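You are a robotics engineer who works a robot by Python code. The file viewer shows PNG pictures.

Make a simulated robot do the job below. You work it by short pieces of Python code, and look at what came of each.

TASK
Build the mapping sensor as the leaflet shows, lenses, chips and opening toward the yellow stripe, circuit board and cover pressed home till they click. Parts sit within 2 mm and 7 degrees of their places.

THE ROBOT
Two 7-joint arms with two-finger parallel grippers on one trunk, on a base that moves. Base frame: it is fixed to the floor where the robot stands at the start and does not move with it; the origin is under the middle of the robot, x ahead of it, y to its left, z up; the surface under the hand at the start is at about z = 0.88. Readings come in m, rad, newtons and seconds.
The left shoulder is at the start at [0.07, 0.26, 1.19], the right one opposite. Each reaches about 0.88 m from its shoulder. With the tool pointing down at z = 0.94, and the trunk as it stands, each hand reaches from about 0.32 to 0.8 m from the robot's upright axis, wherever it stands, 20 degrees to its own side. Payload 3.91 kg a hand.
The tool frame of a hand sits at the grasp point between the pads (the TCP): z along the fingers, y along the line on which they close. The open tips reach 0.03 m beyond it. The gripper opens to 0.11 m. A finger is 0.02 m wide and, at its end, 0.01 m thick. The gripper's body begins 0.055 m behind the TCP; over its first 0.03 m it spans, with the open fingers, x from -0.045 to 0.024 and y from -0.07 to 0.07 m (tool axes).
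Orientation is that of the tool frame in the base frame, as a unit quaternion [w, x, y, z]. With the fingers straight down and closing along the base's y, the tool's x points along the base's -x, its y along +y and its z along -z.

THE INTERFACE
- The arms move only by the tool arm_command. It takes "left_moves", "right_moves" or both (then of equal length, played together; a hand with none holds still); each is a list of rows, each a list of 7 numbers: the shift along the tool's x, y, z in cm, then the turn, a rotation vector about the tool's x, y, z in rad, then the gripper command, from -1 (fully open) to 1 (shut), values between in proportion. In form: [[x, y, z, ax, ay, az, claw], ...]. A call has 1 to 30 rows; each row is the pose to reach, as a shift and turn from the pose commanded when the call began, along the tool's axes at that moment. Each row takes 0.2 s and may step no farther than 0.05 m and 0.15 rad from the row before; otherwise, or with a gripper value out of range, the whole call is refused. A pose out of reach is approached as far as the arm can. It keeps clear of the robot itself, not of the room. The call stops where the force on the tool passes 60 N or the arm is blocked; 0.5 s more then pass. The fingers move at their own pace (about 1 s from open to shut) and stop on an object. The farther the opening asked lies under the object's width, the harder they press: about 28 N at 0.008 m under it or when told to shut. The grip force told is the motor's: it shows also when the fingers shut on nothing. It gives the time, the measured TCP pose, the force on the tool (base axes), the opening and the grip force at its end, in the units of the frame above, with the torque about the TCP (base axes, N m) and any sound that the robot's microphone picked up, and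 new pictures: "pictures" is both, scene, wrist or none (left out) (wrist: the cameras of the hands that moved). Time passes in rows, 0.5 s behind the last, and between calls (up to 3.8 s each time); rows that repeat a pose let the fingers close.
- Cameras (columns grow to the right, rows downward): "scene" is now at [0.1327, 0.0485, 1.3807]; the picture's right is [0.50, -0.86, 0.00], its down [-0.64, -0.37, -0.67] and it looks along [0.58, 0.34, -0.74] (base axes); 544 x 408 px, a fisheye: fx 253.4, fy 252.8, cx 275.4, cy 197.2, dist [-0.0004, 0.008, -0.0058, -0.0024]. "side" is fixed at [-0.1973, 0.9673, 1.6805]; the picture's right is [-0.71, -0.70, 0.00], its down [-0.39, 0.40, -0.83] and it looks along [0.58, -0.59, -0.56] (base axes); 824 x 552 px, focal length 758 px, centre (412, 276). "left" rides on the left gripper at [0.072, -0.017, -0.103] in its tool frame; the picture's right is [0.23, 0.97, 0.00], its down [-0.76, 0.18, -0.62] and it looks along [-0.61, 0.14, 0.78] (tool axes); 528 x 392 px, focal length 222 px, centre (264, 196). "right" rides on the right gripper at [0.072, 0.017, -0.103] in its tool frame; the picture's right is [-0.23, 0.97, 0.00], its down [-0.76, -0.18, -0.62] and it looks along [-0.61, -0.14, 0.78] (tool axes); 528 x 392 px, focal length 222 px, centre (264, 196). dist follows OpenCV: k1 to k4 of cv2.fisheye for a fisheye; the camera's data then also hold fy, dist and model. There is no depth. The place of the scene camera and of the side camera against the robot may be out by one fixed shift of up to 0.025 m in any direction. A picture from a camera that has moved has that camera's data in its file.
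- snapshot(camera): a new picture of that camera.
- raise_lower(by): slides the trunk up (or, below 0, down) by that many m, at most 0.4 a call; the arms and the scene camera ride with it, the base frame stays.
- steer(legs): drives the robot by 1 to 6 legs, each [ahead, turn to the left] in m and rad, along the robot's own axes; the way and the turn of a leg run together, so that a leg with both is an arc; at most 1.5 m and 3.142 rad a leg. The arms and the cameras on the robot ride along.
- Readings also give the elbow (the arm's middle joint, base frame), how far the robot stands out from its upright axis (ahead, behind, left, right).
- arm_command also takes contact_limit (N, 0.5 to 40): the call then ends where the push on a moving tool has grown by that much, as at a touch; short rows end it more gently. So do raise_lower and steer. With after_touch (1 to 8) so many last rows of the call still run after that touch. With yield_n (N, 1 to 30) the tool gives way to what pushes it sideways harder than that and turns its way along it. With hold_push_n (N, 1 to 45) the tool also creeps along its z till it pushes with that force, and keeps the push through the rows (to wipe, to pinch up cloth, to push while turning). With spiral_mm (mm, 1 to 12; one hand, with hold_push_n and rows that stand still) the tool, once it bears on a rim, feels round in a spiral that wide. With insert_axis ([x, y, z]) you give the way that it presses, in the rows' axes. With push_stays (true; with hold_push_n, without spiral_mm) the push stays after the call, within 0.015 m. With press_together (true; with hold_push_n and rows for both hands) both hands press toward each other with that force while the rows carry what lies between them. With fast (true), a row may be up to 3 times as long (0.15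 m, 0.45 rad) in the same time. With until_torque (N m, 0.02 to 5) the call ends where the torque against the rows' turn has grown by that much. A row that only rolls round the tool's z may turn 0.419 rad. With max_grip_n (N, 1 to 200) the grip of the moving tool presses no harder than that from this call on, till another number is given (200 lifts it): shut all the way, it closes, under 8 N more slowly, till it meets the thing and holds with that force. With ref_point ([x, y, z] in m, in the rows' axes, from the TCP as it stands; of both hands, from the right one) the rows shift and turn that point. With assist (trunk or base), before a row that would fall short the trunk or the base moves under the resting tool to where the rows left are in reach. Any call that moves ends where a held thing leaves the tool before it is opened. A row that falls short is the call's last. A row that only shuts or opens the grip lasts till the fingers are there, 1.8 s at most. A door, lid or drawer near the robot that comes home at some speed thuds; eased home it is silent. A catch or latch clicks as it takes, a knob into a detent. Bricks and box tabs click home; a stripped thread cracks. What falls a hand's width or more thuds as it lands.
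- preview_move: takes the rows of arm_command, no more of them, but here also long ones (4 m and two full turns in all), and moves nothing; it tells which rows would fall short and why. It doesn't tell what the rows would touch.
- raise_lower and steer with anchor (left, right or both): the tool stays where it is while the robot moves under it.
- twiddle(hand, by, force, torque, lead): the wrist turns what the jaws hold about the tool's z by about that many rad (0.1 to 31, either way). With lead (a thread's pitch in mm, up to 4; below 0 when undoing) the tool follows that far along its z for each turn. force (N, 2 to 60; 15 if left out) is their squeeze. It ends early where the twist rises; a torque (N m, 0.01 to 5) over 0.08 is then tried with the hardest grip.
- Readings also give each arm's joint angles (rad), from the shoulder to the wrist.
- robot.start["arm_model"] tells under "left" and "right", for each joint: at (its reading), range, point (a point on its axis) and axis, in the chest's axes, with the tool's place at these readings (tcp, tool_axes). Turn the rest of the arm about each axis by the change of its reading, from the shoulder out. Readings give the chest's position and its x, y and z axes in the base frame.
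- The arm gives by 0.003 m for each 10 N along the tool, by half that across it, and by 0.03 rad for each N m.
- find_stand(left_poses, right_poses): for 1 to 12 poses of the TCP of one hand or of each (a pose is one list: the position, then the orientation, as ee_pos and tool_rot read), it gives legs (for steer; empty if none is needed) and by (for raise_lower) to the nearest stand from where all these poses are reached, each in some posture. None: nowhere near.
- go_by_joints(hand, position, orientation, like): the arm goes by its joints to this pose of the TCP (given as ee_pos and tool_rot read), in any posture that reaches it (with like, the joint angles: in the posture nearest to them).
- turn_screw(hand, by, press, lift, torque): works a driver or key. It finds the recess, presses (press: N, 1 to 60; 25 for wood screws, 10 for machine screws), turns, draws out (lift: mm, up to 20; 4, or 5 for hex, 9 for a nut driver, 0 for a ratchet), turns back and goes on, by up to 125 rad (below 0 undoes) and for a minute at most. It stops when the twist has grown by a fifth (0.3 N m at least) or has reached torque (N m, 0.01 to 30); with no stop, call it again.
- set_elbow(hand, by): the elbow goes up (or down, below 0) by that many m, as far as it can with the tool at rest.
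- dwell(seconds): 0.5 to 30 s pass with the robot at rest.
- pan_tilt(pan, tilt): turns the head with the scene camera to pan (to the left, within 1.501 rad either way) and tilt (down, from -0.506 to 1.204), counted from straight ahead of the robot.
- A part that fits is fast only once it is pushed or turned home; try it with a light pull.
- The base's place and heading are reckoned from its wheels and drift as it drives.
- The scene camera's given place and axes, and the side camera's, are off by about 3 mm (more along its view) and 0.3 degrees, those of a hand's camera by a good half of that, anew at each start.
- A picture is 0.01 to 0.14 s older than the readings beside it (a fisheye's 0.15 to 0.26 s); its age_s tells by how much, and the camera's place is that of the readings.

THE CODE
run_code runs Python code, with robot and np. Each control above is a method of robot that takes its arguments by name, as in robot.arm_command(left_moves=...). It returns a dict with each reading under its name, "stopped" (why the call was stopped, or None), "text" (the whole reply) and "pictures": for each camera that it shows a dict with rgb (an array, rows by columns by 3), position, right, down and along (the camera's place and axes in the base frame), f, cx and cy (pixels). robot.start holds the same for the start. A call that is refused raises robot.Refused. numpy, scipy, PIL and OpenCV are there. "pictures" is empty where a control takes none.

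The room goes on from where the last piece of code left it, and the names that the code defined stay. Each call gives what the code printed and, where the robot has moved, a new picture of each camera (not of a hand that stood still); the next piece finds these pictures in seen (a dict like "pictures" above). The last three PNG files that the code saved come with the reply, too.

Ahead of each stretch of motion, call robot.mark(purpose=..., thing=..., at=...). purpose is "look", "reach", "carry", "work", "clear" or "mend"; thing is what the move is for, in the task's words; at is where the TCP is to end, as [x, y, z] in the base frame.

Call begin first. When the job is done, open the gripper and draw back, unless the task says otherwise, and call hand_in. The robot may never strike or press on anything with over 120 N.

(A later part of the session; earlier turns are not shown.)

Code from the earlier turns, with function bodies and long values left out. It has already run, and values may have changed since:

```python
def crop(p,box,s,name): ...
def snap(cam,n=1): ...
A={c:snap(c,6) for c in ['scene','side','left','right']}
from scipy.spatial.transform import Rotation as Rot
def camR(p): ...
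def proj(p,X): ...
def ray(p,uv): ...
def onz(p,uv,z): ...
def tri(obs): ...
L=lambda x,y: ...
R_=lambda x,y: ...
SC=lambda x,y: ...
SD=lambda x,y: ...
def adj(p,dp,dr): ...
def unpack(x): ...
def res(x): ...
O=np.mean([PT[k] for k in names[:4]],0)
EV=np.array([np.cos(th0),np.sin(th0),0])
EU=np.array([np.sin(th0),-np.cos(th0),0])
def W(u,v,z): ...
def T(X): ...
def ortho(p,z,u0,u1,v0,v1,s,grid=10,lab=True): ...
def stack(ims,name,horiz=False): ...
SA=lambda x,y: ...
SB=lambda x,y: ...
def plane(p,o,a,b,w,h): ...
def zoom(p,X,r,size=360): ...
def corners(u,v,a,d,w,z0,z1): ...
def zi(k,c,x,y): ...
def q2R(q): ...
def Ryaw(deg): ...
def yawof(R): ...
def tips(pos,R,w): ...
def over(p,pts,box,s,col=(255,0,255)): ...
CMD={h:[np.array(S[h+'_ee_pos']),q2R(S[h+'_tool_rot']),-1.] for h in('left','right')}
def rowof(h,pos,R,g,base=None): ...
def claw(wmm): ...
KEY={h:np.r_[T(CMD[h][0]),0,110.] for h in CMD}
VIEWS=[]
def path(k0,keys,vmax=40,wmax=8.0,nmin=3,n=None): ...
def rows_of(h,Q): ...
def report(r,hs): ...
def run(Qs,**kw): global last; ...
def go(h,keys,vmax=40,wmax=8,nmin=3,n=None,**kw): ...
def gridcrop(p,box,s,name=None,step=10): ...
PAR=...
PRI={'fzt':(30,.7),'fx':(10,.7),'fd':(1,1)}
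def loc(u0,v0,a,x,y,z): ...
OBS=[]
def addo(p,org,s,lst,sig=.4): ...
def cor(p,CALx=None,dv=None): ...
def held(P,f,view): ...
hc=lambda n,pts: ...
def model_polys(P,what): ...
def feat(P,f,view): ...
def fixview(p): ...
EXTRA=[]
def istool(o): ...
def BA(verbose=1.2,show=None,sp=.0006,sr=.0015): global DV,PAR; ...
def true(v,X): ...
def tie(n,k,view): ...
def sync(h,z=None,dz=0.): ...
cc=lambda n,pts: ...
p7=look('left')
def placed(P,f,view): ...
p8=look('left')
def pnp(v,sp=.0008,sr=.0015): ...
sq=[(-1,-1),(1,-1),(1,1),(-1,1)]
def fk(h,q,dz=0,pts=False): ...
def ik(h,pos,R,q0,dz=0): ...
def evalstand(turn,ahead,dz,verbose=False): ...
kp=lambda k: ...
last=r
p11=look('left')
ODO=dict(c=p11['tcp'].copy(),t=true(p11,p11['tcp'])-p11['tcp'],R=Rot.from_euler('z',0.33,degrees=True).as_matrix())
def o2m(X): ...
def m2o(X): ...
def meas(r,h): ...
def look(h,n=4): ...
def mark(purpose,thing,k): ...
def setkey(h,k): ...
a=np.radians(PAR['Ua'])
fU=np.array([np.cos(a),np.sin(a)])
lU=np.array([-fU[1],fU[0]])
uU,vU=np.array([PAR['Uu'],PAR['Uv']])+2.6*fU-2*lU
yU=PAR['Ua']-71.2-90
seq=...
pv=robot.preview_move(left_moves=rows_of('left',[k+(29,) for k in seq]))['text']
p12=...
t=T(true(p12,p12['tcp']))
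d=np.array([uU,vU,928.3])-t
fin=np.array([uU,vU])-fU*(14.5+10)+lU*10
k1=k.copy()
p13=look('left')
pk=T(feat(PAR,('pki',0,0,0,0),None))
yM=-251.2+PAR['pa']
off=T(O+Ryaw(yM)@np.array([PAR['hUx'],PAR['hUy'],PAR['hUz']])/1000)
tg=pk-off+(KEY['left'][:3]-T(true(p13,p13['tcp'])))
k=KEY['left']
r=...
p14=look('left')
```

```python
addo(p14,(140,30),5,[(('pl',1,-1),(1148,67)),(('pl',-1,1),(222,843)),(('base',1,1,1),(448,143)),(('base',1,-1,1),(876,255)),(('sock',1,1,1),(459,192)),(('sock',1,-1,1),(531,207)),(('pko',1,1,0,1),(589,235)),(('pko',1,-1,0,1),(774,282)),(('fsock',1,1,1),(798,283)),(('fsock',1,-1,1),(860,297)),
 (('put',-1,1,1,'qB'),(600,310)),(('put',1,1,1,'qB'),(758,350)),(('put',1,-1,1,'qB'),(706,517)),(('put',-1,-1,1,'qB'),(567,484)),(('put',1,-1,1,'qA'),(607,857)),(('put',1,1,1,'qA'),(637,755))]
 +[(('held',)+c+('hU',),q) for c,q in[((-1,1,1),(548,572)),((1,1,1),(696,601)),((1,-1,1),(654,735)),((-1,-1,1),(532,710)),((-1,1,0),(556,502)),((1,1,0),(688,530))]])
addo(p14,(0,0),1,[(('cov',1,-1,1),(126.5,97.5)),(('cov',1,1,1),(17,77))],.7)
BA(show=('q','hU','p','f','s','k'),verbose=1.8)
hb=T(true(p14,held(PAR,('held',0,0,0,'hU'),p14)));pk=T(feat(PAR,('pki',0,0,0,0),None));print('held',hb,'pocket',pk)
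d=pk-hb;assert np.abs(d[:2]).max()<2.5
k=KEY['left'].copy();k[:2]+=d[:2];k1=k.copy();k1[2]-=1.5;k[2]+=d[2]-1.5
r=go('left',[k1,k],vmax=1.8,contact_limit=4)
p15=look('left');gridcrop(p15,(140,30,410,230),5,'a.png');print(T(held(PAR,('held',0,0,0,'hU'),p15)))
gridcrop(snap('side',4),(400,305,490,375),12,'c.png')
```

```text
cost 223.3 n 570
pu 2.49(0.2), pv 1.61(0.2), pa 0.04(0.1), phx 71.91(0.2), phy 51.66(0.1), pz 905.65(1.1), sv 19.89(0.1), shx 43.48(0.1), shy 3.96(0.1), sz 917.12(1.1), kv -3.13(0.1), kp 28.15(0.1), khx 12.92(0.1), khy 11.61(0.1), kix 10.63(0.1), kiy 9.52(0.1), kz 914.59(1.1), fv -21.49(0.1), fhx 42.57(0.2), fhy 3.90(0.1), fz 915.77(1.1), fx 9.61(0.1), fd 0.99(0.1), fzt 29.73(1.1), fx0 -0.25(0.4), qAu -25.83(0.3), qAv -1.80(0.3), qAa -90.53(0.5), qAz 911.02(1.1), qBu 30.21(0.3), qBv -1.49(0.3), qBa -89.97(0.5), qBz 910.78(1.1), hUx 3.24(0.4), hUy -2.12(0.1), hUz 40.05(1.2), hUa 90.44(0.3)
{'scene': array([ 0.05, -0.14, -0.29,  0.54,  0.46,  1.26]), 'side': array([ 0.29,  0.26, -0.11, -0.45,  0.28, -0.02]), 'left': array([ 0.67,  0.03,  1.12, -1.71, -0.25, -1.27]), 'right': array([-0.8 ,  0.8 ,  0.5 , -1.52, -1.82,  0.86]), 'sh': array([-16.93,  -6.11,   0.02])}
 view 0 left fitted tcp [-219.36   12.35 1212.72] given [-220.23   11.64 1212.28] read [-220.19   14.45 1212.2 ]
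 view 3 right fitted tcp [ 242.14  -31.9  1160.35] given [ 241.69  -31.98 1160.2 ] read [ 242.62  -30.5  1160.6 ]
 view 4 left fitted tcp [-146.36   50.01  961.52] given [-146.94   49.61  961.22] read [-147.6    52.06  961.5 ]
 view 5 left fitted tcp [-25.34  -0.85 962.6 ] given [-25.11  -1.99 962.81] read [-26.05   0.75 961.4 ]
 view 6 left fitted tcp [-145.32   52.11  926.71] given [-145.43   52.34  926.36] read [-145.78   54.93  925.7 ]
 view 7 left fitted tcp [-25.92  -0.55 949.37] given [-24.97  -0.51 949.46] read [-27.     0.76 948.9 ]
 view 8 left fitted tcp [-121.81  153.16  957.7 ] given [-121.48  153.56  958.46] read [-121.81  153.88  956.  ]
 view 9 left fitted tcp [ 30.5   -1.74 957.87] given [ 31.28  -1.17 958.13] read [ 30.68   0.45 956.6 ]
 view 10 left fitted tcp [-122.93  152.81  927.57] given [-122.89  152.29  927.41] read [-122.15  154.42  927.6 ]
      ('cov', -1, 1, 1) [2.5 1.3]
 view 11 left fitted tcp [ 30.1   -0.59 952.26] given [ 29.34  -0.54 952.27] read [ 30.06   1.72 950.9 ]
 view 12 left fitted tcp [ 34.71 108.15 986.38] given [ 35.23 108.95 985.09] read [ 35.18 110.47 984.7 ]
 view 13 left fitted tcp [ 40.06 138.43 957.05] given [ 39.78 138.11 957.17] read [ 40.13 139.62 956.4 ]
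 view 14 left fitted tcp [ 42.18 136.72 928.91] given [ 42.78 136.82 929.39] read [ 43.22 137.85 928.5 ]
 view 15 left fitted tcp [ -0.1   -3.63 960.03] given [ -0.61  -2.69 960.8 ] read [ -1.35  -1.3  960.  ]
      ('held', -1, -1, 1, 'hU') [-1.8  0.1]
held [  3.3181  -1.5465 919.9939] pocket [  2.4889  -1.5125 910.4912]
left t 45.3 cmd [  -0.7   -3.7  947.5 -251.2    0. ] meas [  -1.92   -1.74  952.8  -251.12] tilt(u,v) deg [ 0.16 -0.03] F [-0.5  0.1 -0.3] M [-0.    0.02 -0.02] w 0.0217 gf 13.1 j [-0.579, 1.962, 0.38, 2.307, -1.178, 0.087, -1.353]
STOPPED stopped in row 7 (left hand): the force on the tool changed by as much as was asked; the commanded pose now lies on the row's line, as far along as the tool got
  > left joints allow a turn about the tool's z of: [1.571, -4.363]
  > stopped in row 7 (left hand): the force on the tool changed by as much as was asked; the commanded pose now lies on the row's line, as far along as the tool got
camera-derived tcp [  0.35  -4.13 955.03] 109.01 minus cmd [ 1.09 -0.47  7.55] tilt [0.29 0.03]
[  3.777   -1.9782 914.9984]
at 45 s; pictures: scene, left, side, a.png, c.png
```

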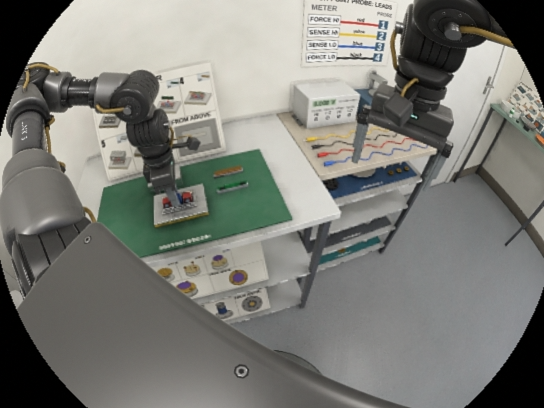

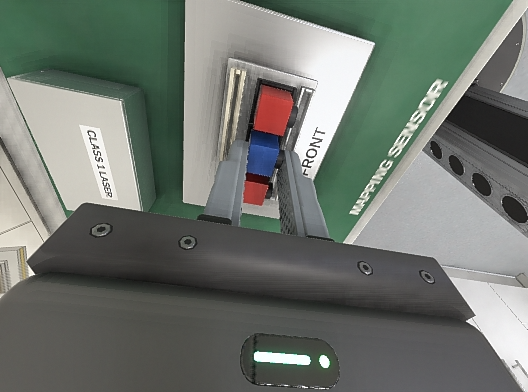

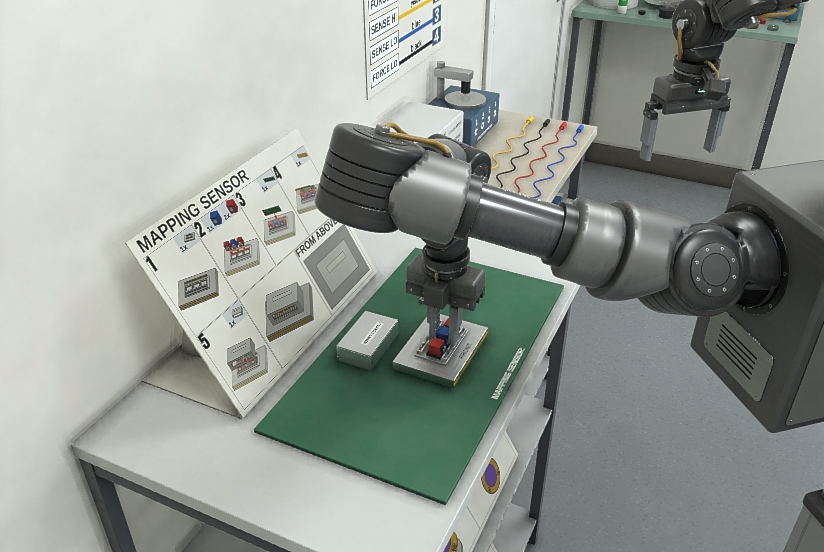

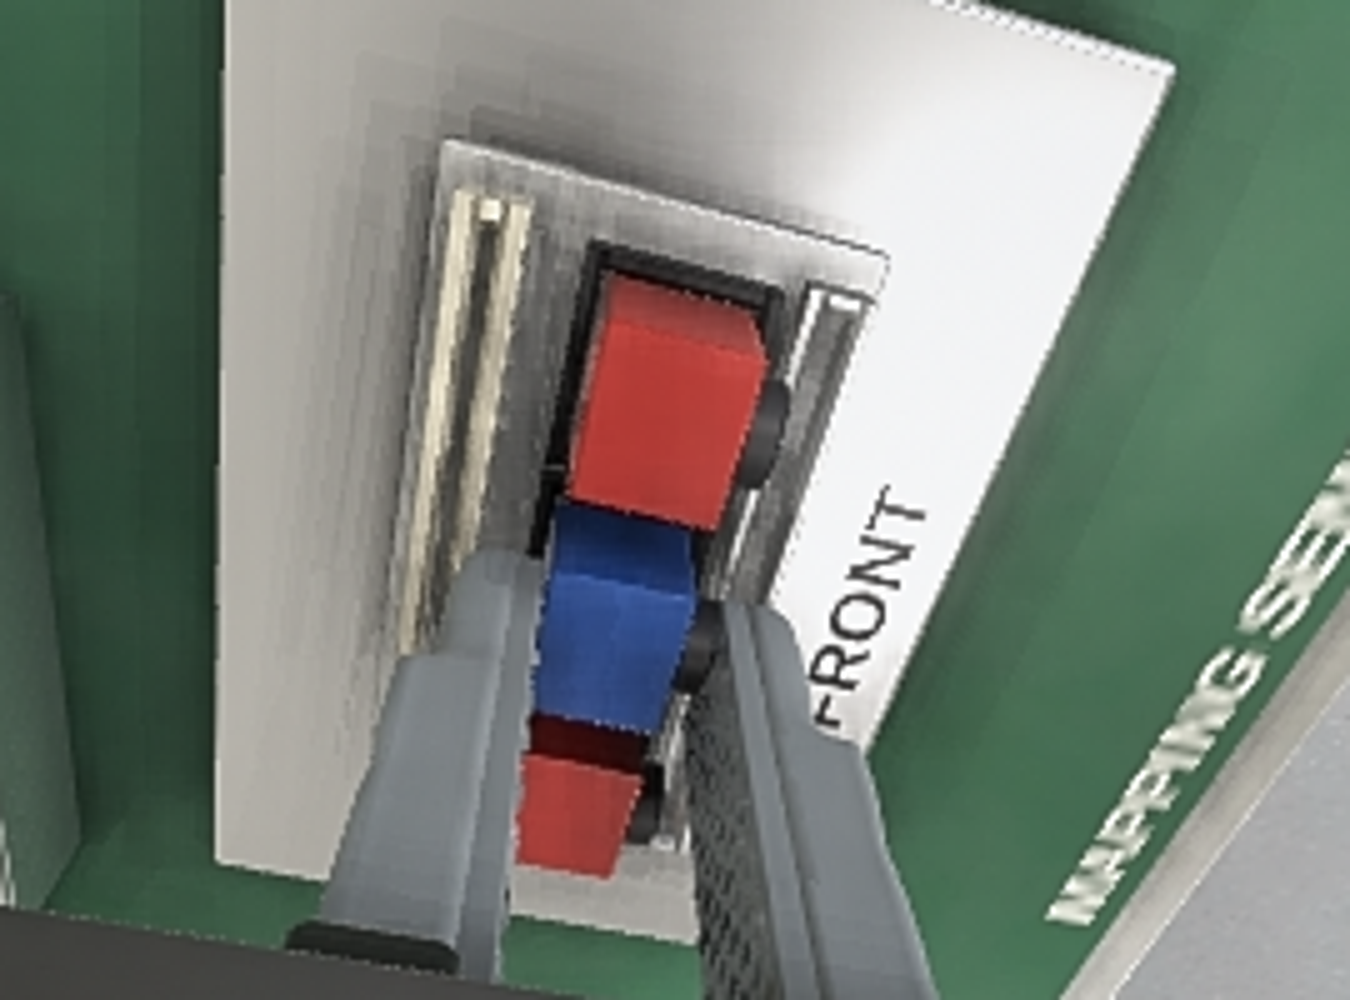

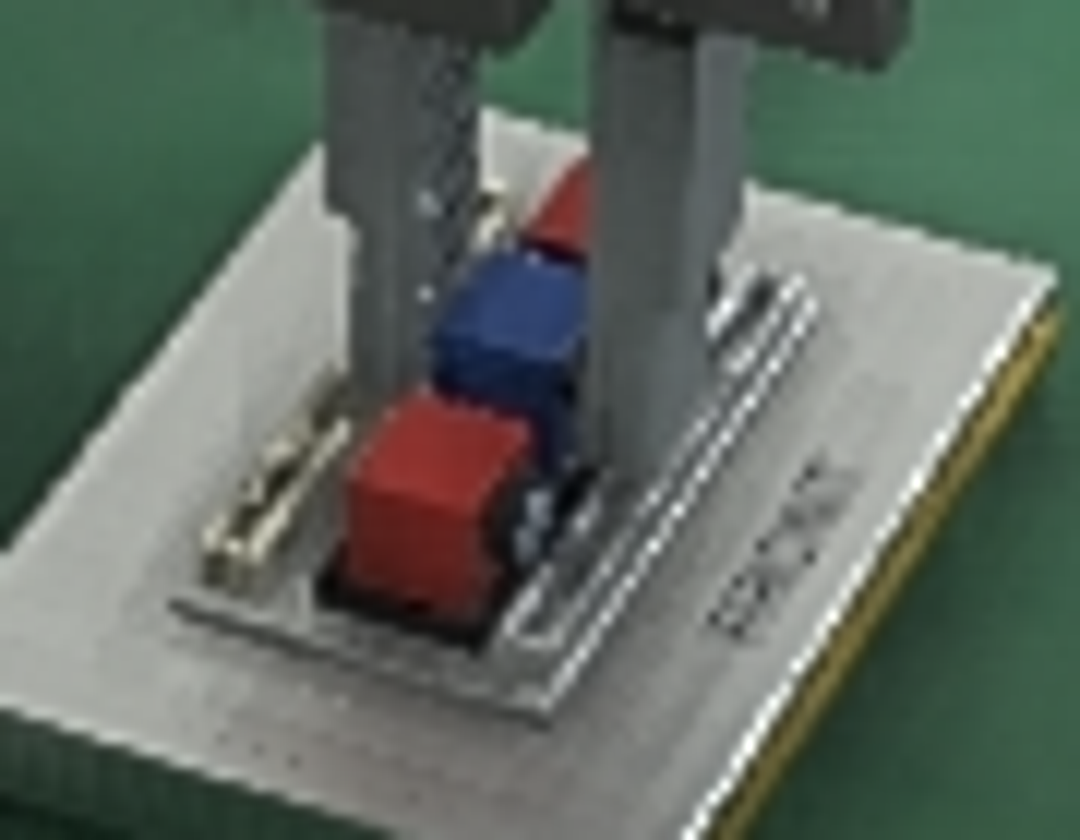

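```python
addo(p15,(140,30),5,[(('pl',1,-1),(1177,64)),(('pl',-1,1),(216,860)),(('base',1,1,1),(442,140)),(('base',1,-1,1),(891,259)),(('sock',1,1,1),(454,193)),(('sock',1,-1,1),(531,208)),(('pko',1,1,0,1),(591,239)),(('pko',1,-1,0,1),(782,288)),(('fsock',1,1,1),(810,290)),(('fsock',1,-1,1),(873,304)),
 (('put',-1,1,1,'qB'),(603,319)),(('put',1,1,1,'qB'),(769,360)),(('put',1,-1,1,'qB'),(715,532)),(('put',-1,-1,1,'qB'),(569,498)),(('put',1,-1,1,'qA'),(612,879)),(('put',1,1,1,'qA'),(642,775))])
pnp(p15)
for c in [(0,0),(-1,1),(1,1),(1,-1),(-1,-1)]:print(c,T(true(p15,held(PAR,('held',)+c+(0,'hU'),p15)))-pk,T(true(p15,held(PAR,('held',)+c+(1,'hU'),p15)))-pk)
q=cor(p15,None,p15['dv'])
cb=[np.array([true(p15,held(PAR,('held',a,b,z,'hU'),p15)) for a,b in sq]) for z in(0,1)]
over(q,model_polys(PAR,['pko','pki'])+cb,(230,110,310,190),13).save('a.png')
gridcrop(p15,(230,110,310,190),13,'b.png')
sd=snap('side',6);sd['hand']='side';qs=cor(sd)
over(qs,model_polys(PAR,['pki'])+cb,(420,315,470,365),20).save('c.png')
```

```text
pnp [ 0.22  1.21 -1.25  1.3   0.21 -1.42] rms 0.98 tcp [ -0.88  -3.41 953.86]
(0, 0) [0.0109 0.2593 3.3372] [-0.0666  0.2438 24.088 ]
(-1, 1) [9.7876 9.1466 3.3804] [ 9.7101  9.1311 24.1311]
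(1, 1) [ 9.962  -8.4323  3.3679] [ 9.8845 -8.4478 24.1187]
(1, -1) [-9.7659 -8.628   3.2941] [-9.8434 -8.6435 24.0448]
(-1, -1) [-9.9402  8.951   3.3065] [-10.0178   8.9355  24.0573]
at 45 s; pictures: a.png, b.png, c.png
```

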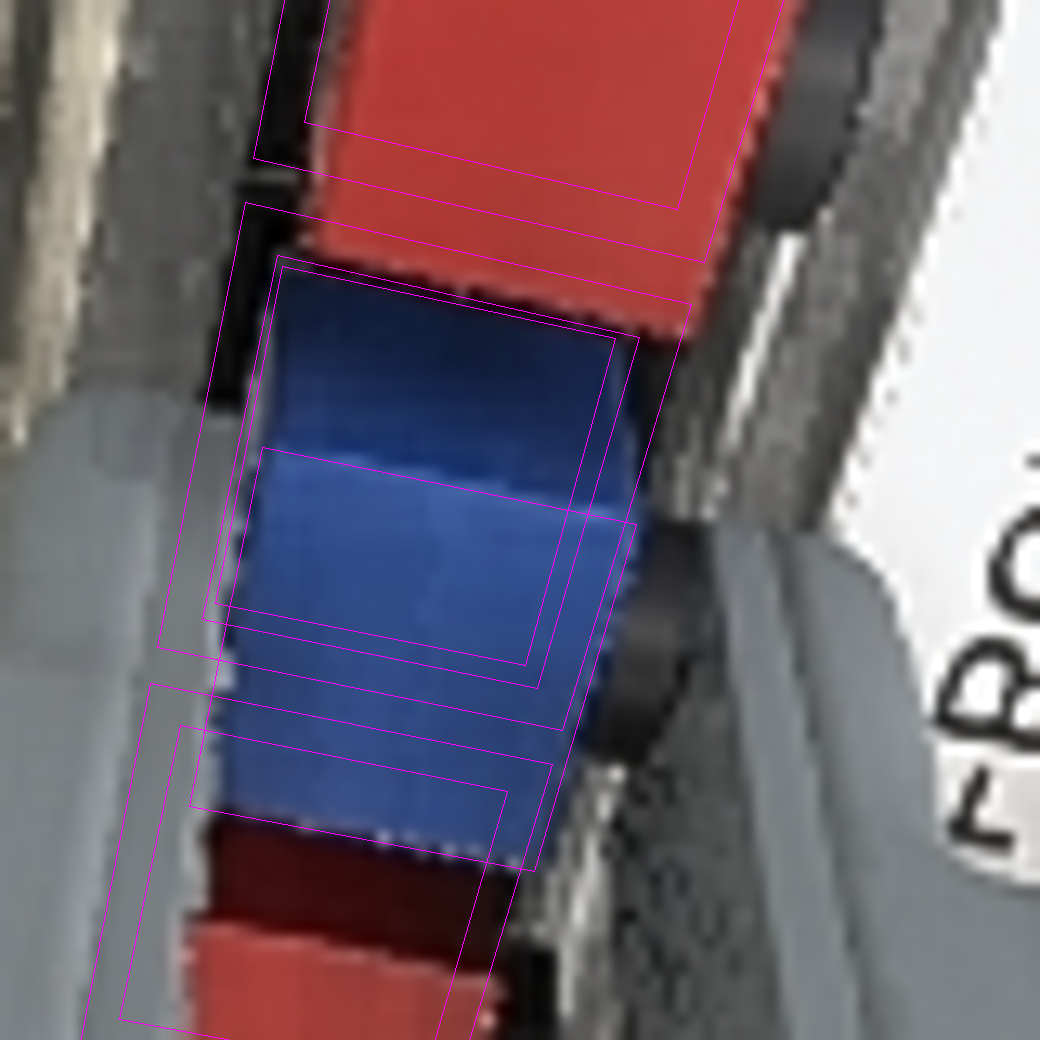

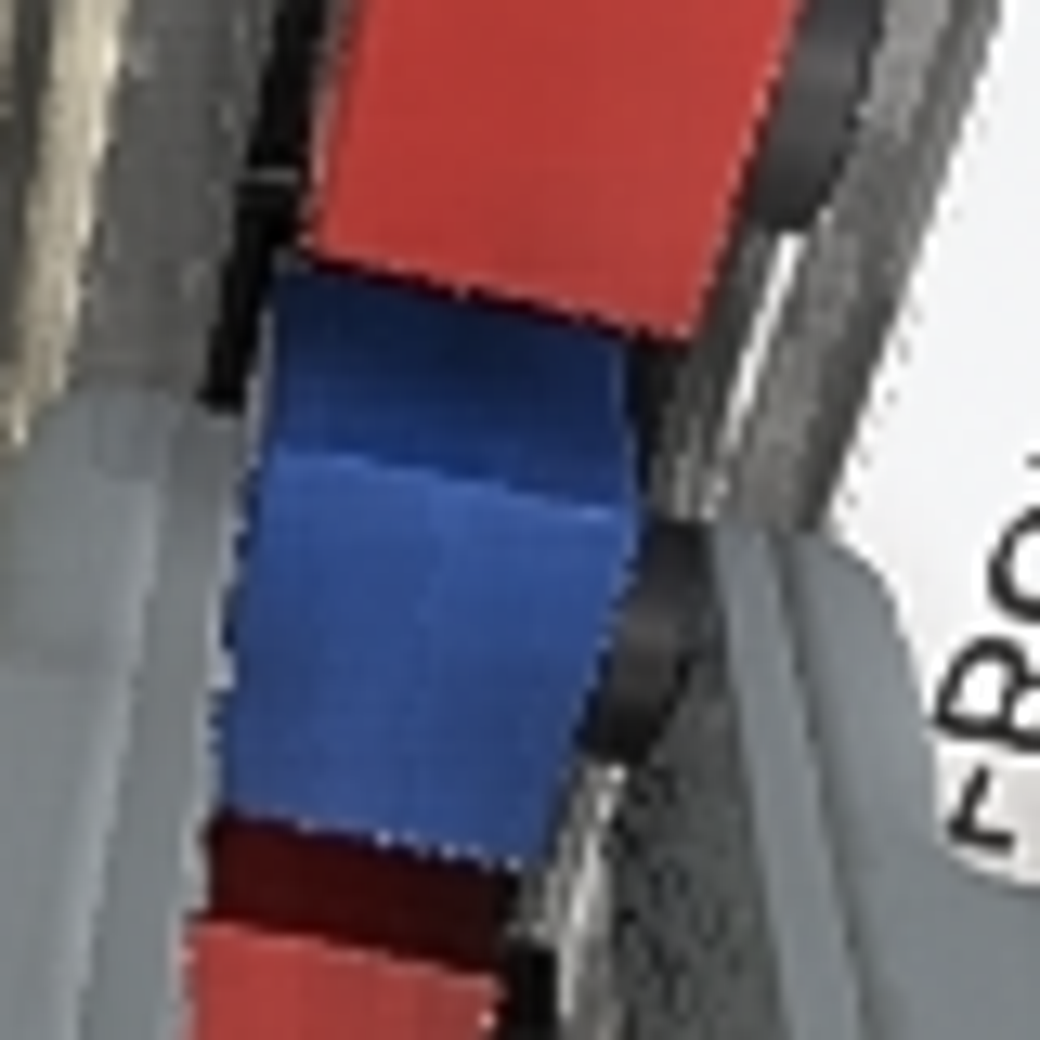

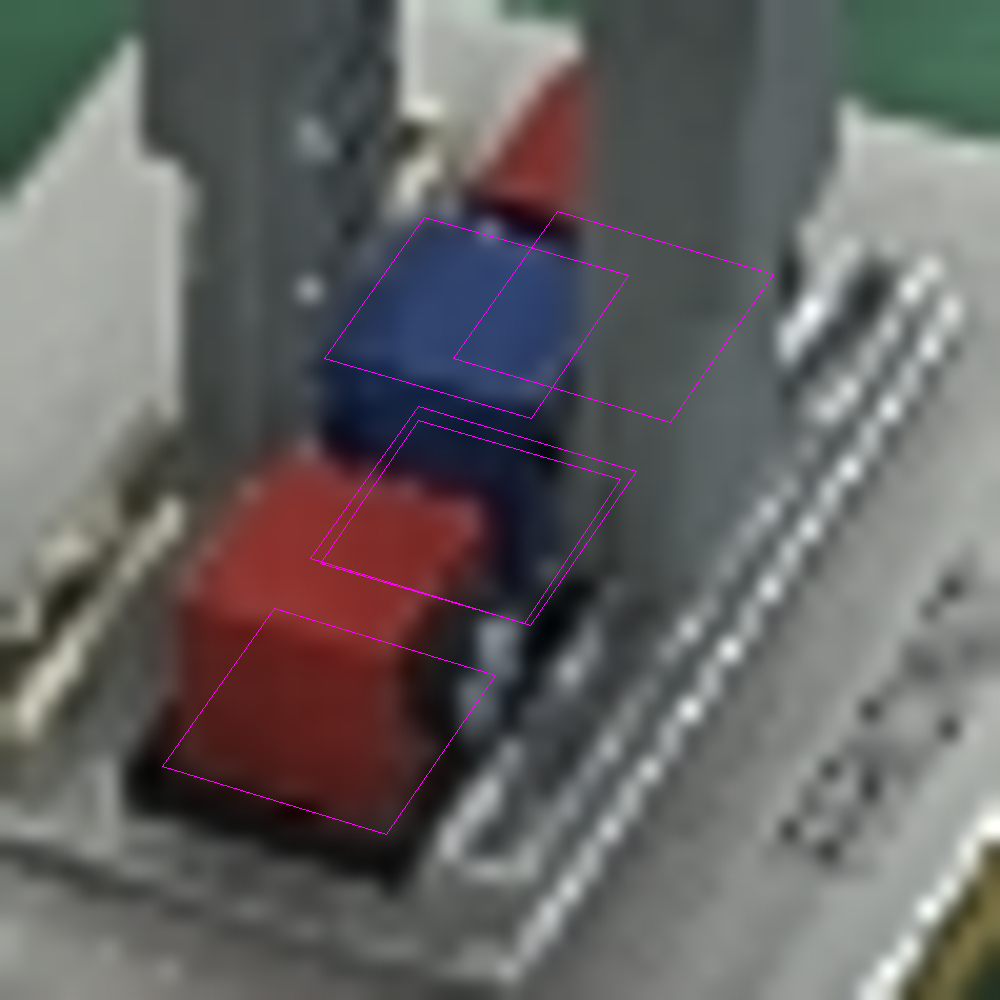

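```python
sync('left',952.4)
k=KEY['left'].copy();k[1]-=.55
Q=np.array([np.r_[k[:2],z,k[3:]] for z in(952.7,952.2,951.2,950.2,949.2,948.2,947.6)])
mark('carry','blue lens block',Q[-1])
r=run({'left':Q},contact_limit=4)
p16=look('left');gridcrop(p16,(140,30,410,230),5,'a.png');print(T(held(PAR,('held',0,0,0,'hU'),p16)))
gridcrop(snap('side',4),(400,305,490,375),12,'c.png')
```

```text
left t 46.8 cmd [  -0.7   -4.2  947.6 -251.2    0. ] meas [  -1.92   -2.69  948.   -251.03] tilt(u,v) deg [0.28 0.2 ] F [-1.   2.9  2.2] M [0.08 0.09 0.  ] w 0.0217 gf 13.5 j [-0.593, 1.963, 0.379, 2.311, -1.169, 0.072, -1.347]
  > left joints allow a turn about the tool's z of: [1.571, -4.363]
camera-derived tcp [ -0.29  -5.5  951.07] 109.0 minus cmd [ 0.45 -1.29  3.47] tilt [0.04 0.28]
[  2.9606  -3.1755 911.0312]
at 47 s; pictures: scene, left, side, a.png, c.png
```

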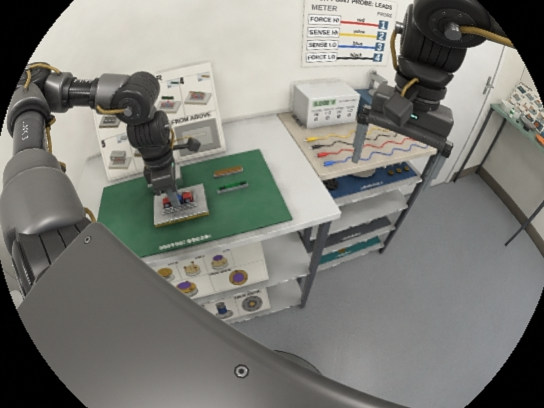

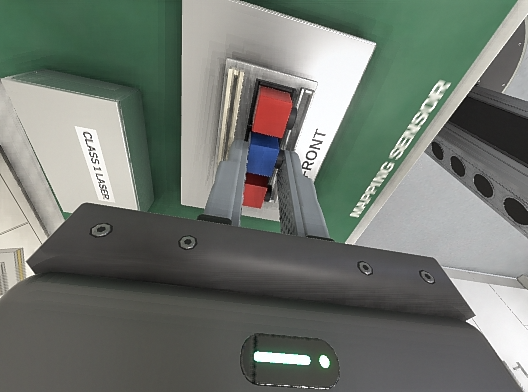

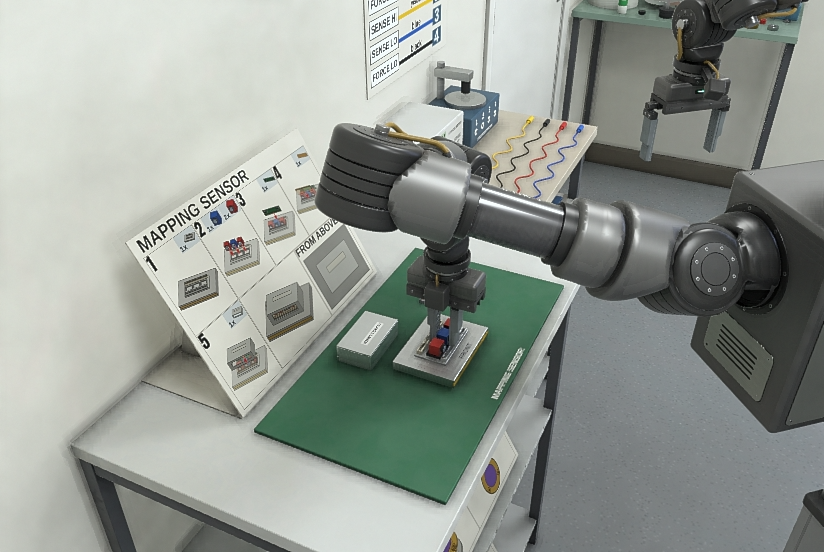

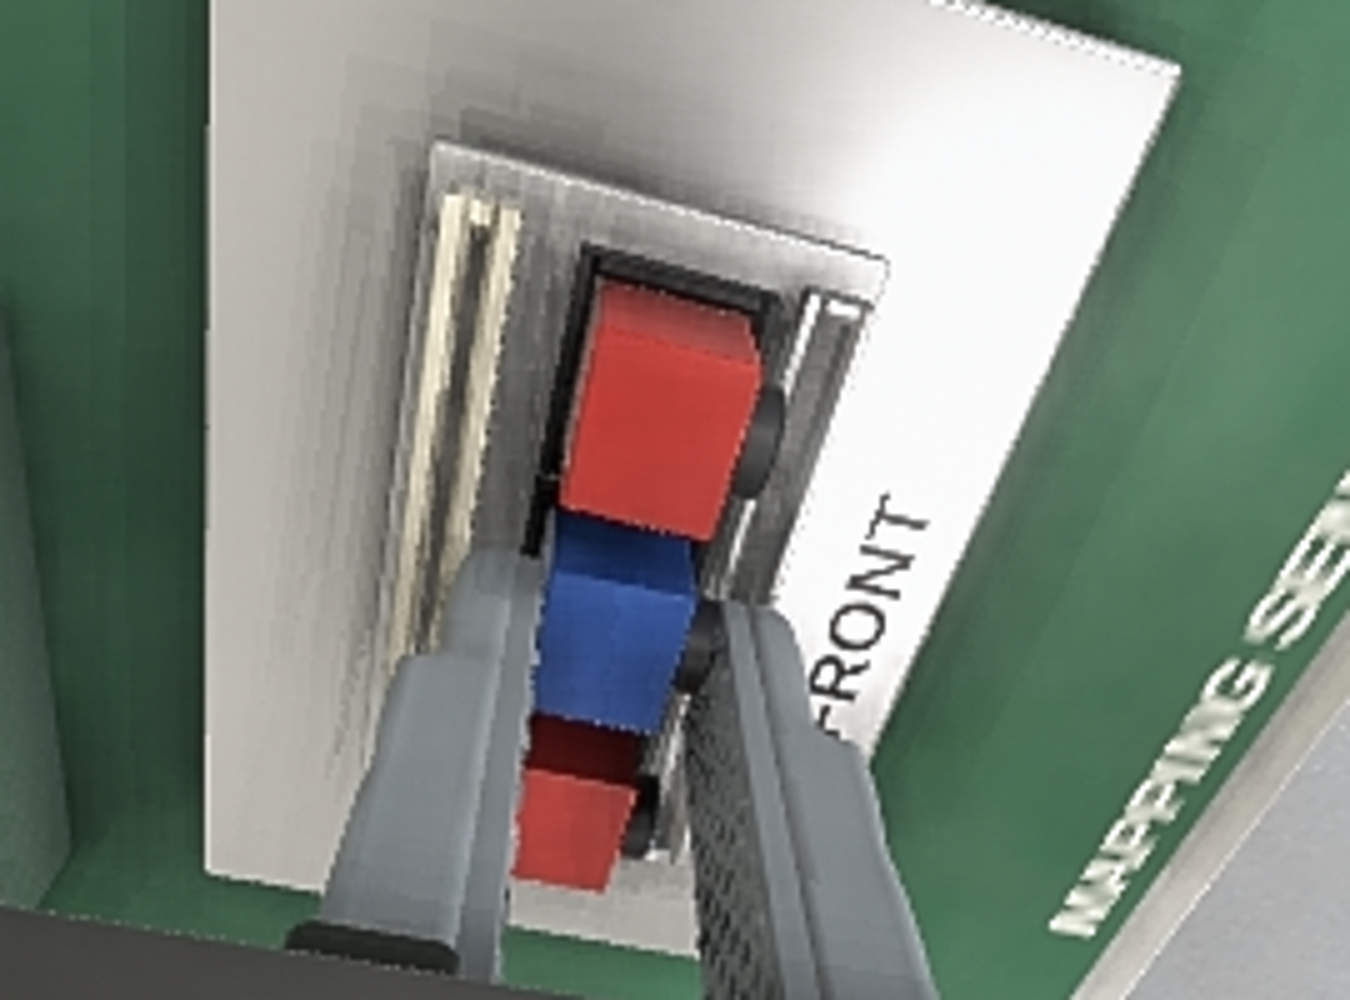

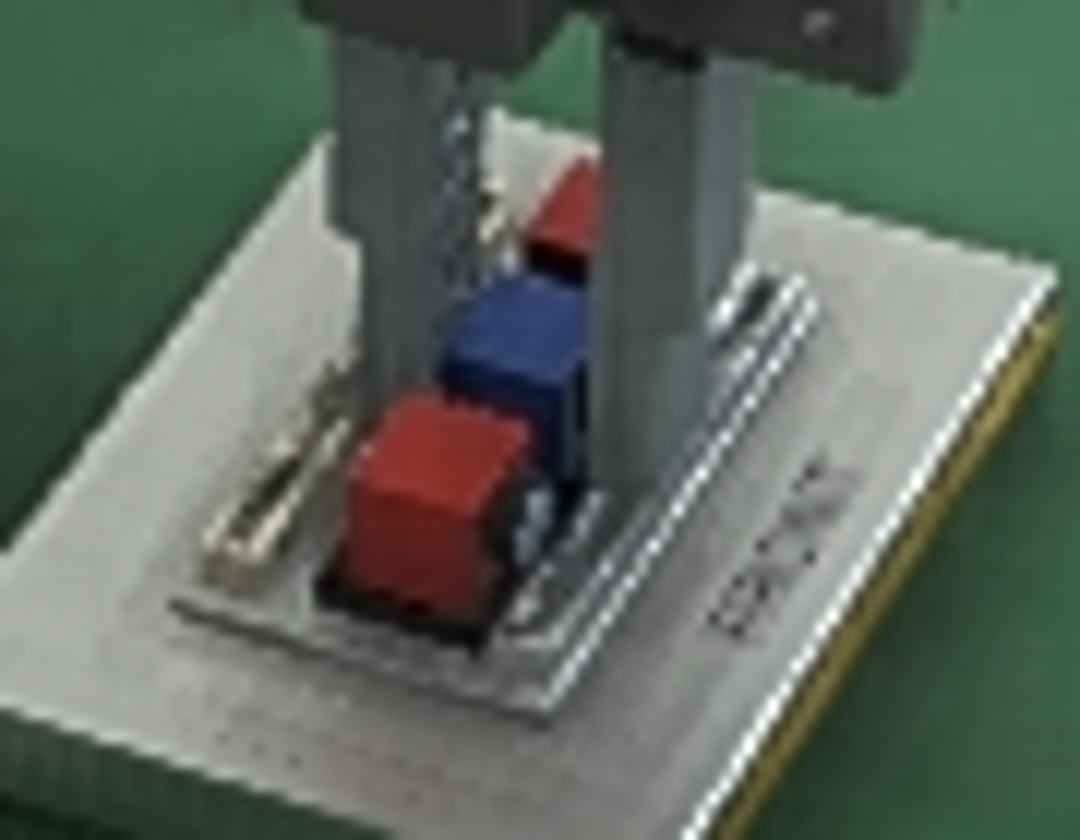

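```python
gridcrop(p7,(355,110,490,180),9,'a.png')
gridcrop(p8,(405,5,528,85),9,'b.png')
stack([gridcrop(A['side'],(410,260,490,320),12),gridcrop(A['right'],(298,50,388,140),10)],'c.png')
```

```text
at 47 s; pictures: a.png, b.png, c.png
```

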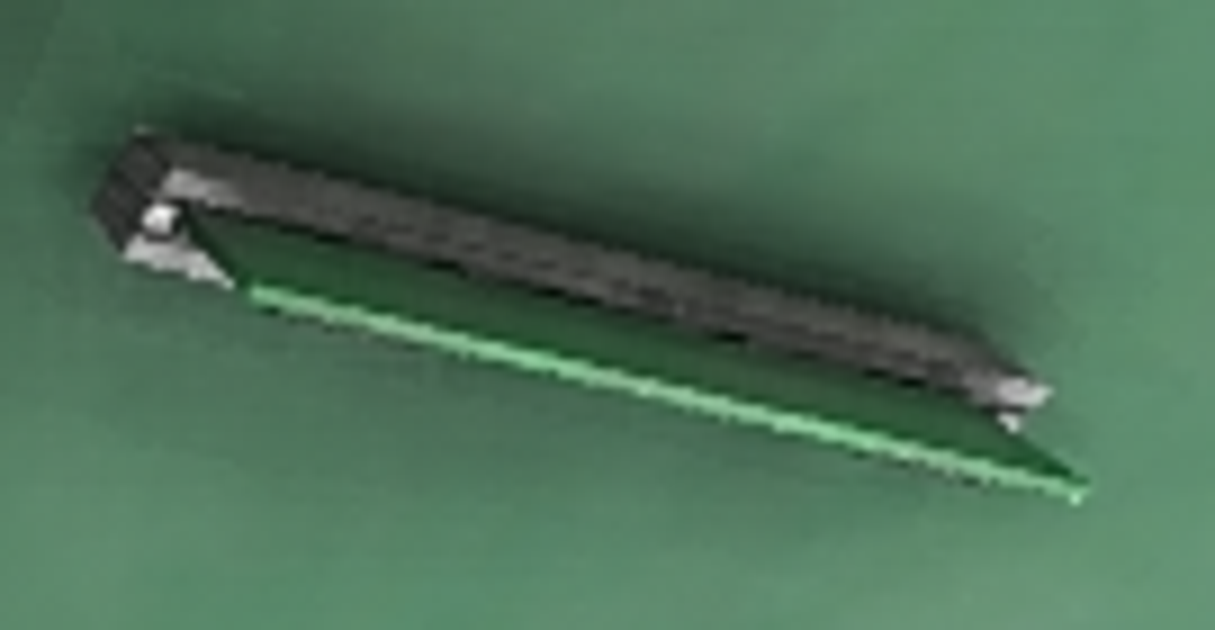

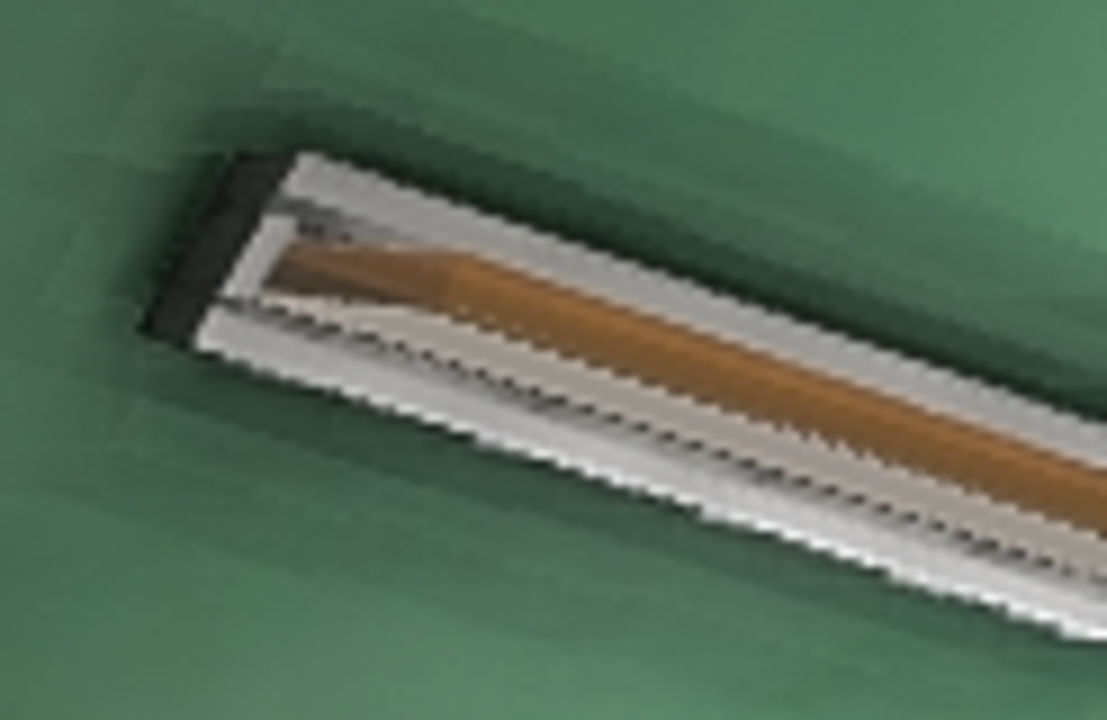

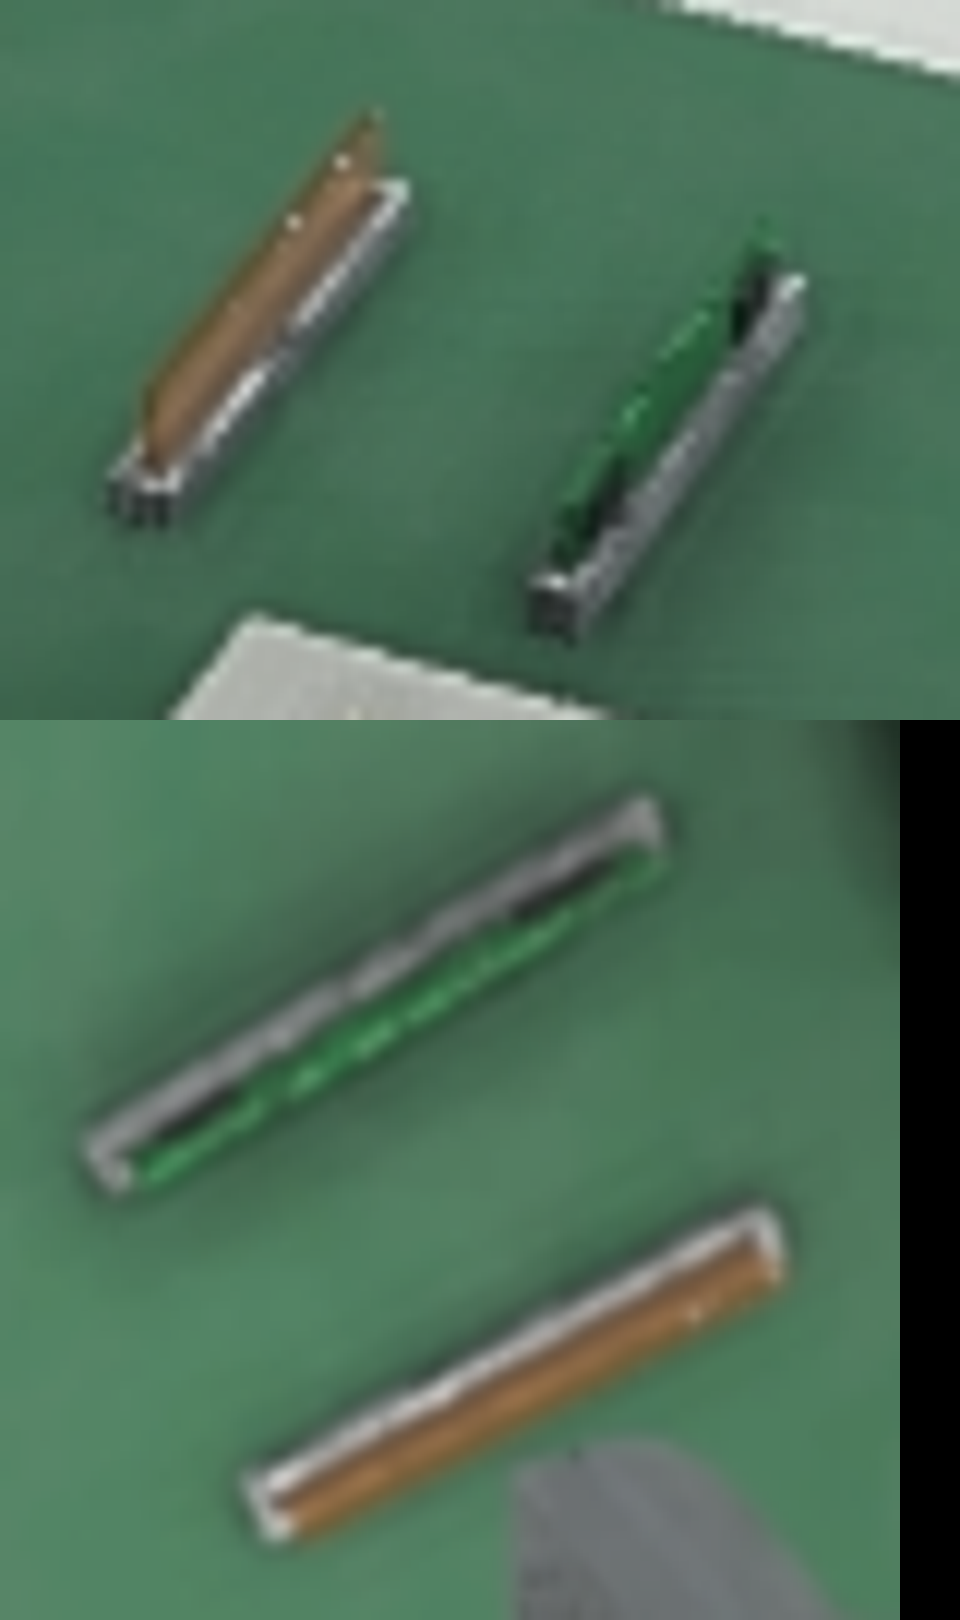

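```python
def V(p):return cor(p,None,p.get('dv'))
def pt(p,org,s,xy):return (V(p),np.array(org)+np.array(xy)/s)
for nm,o in {'gL':[pt(p7,(355,110),9,(250,291)),pt(A['right'],(298,50),10,(660,140)),pt(A['side'],(410,260),12,(557,522))],
 'gR':[pt(p7,(355,110),9,(1088,497)),pt(A['right'],(298,50),10,(140,460)),pt(A['side'],(410,260),12,(765,220)),pt(A['left'],(20,20),4.5,(55,391))],
 'fL':[pt(p8,(405,5),9,(455,265)),pt(A['right'],(298,50),10,(778,560)),pt(A['side'],(410,260),12,(152,392))],
 'fR':[pt(A['right'],(298,50),10,(298,818)),pt(A['side'],(410,260),12,(378,112)),pt(A['left'],(20,20),4.5,(172,545))],
 'ghBL':[pt(p7,(355,110),9,(178,165)),pt(A['side'],(410,260),12,(532,575))],
 'ghFL':[pt(p7,(355,110),9,(122,258)),pt(A['side'],(410,260),12,(578,592)),pt(A['right'],(298,50),10,(645,75))],
 'fhFL':[pt(p8,(405,5),9,(192,350)),pt(A['side'],(410,260),12,(172,497)),pt(A['right'],(298,50),10,(768,485))]}.items():
    X,e=tri(o);print(nm,T(X),e)
```

```text
gL [112.902   21.72   908.3182] [array([-1.3, -1.4]), array([-0. ,  0.2]), array([ 0.6, -0.5])]
gR [191.6597  21.4283 911.356 ] [array([-0.9,  0.3]), array([0.1, 0.6]), array([ 0.6, -0.2]), array([0.7, 0.2])]
fL [113.9375  87.4974 908.5479] [array([0.2, 1. ]), array([0.1, 0.1]), array([-0.1,  0.2])]
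fR [192.4912  86.2971 910.2271] [array([0.1, 0.1]), array([-0.2,  0.3]), array([-0.5, -0.1])]
ghBL [110.0003  25.739  897.8049] [array([0.5, 0.8]), array([-0.3,  0.3])]
ghFL [109.45    17.1532 897.5926] [array([-0. ,  0.7]), array([0.3, 0.4]), array([0.3, 0.8])]
fhFL [109.0121  81.5385 895.3601] [array([-0.3, -0.2]), array([ 0. , -0.1]), array([-0.,  0.])]
at 47 s; pictures: none, as the robot has not moved
```

```python
def intool(p,uv,axis,val):
    q=cor(p);o=p['R'].T@(q['position']-p['tcp'])*1000;d=p['R'].T@ray(q,uv);return o+d*(val-o[axis])/d[axis]
for xy in((388,625),(425,465),(578,460),(305,635)):
    print(xy,[np.round(intool(p12,np.array([180,90])+np.array(xy)/9,0,x),1) for x in(9.5,7,0)])
mark('clear','blue lens block',(-0.7,-4,975))
k=KEY['left'].copy();k[4]=28
r=run({'left':np.array([k,k])})
mark('reach','circuit board',(151.8,21.5,928))
r=go('left',[(k[0],k[1]+.3,968,k[3],28),(25,0,985,k[3],26),(135,20,978,k[3],18),(151.8,21.5,953,-251.2,16)],vmax=35)
p17=look('left');gridcrop(p17,(190,30,350,230),6,'a.png')
gridcrop(snap('side',4),(400,305,490,375),12,'c.png')
```

```text
(388, 625) [array([  9.5, -24.1,   2.2]), array([  7. , -24.4,   6.4]), array([  0. , -25.3,  18.2])]
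(425, 465) [array([  9.5, -24.7,  23.7]), array([  7. , -25. ,  28.8]), array([  0., -26.,  43.])]
(578, 460) [array([  9.5, -14.6,  29.4]), array([  7. , -14.6,  34.7]), array([  0. , -14.4,  49.6])]
(305, 635) [array([  9.5, -28.4,  -0.7]), array([  7. , -28.9,   3.4]), array([  0. , -30.3,  14.8])]
left t 47.8 cmd [  -0.7   -4.2  947.6 -251.2   28. ] meas [  -1.73   -2.75  949.   -251.03] tilt(u,v) deg [0.28 0.2 ] F [ 0.3 -0.5 -0.2] M [-0.02  0.02 -0.04] w 0.0276 gf 0.1 j [-0.597, 1.965, 0.38, 2.311, -1.166, 0.07, -1.346]
  > left joints allow a turn about the tool's z of: [1.571, -4.363]
left t 50.3 cmd [ 151.8   21.5  953.  -251.2   16. ] meas [ 153.33   21.79  955.2  -251.03] tilt(u,v) deg [0.25 0.04] F [ 0.9 -0.6  0.1] M [0.   0.   0.02] w 0.0168 gf 0.0 j [-0.925, 2.386, 0.606, 1.986, -0.949, 0.23, -1.21]
  > left joints allow a turn about the tool's z of: [1.745, -4.189]
camera-derived tcp [152.56  21.1  955.73] 108.99 minus cmd [ 0.76 -0.4   2.73] tilt [0.22 0.01]
at 50 s; pictures: scene, left, side, a.png, c.png
```

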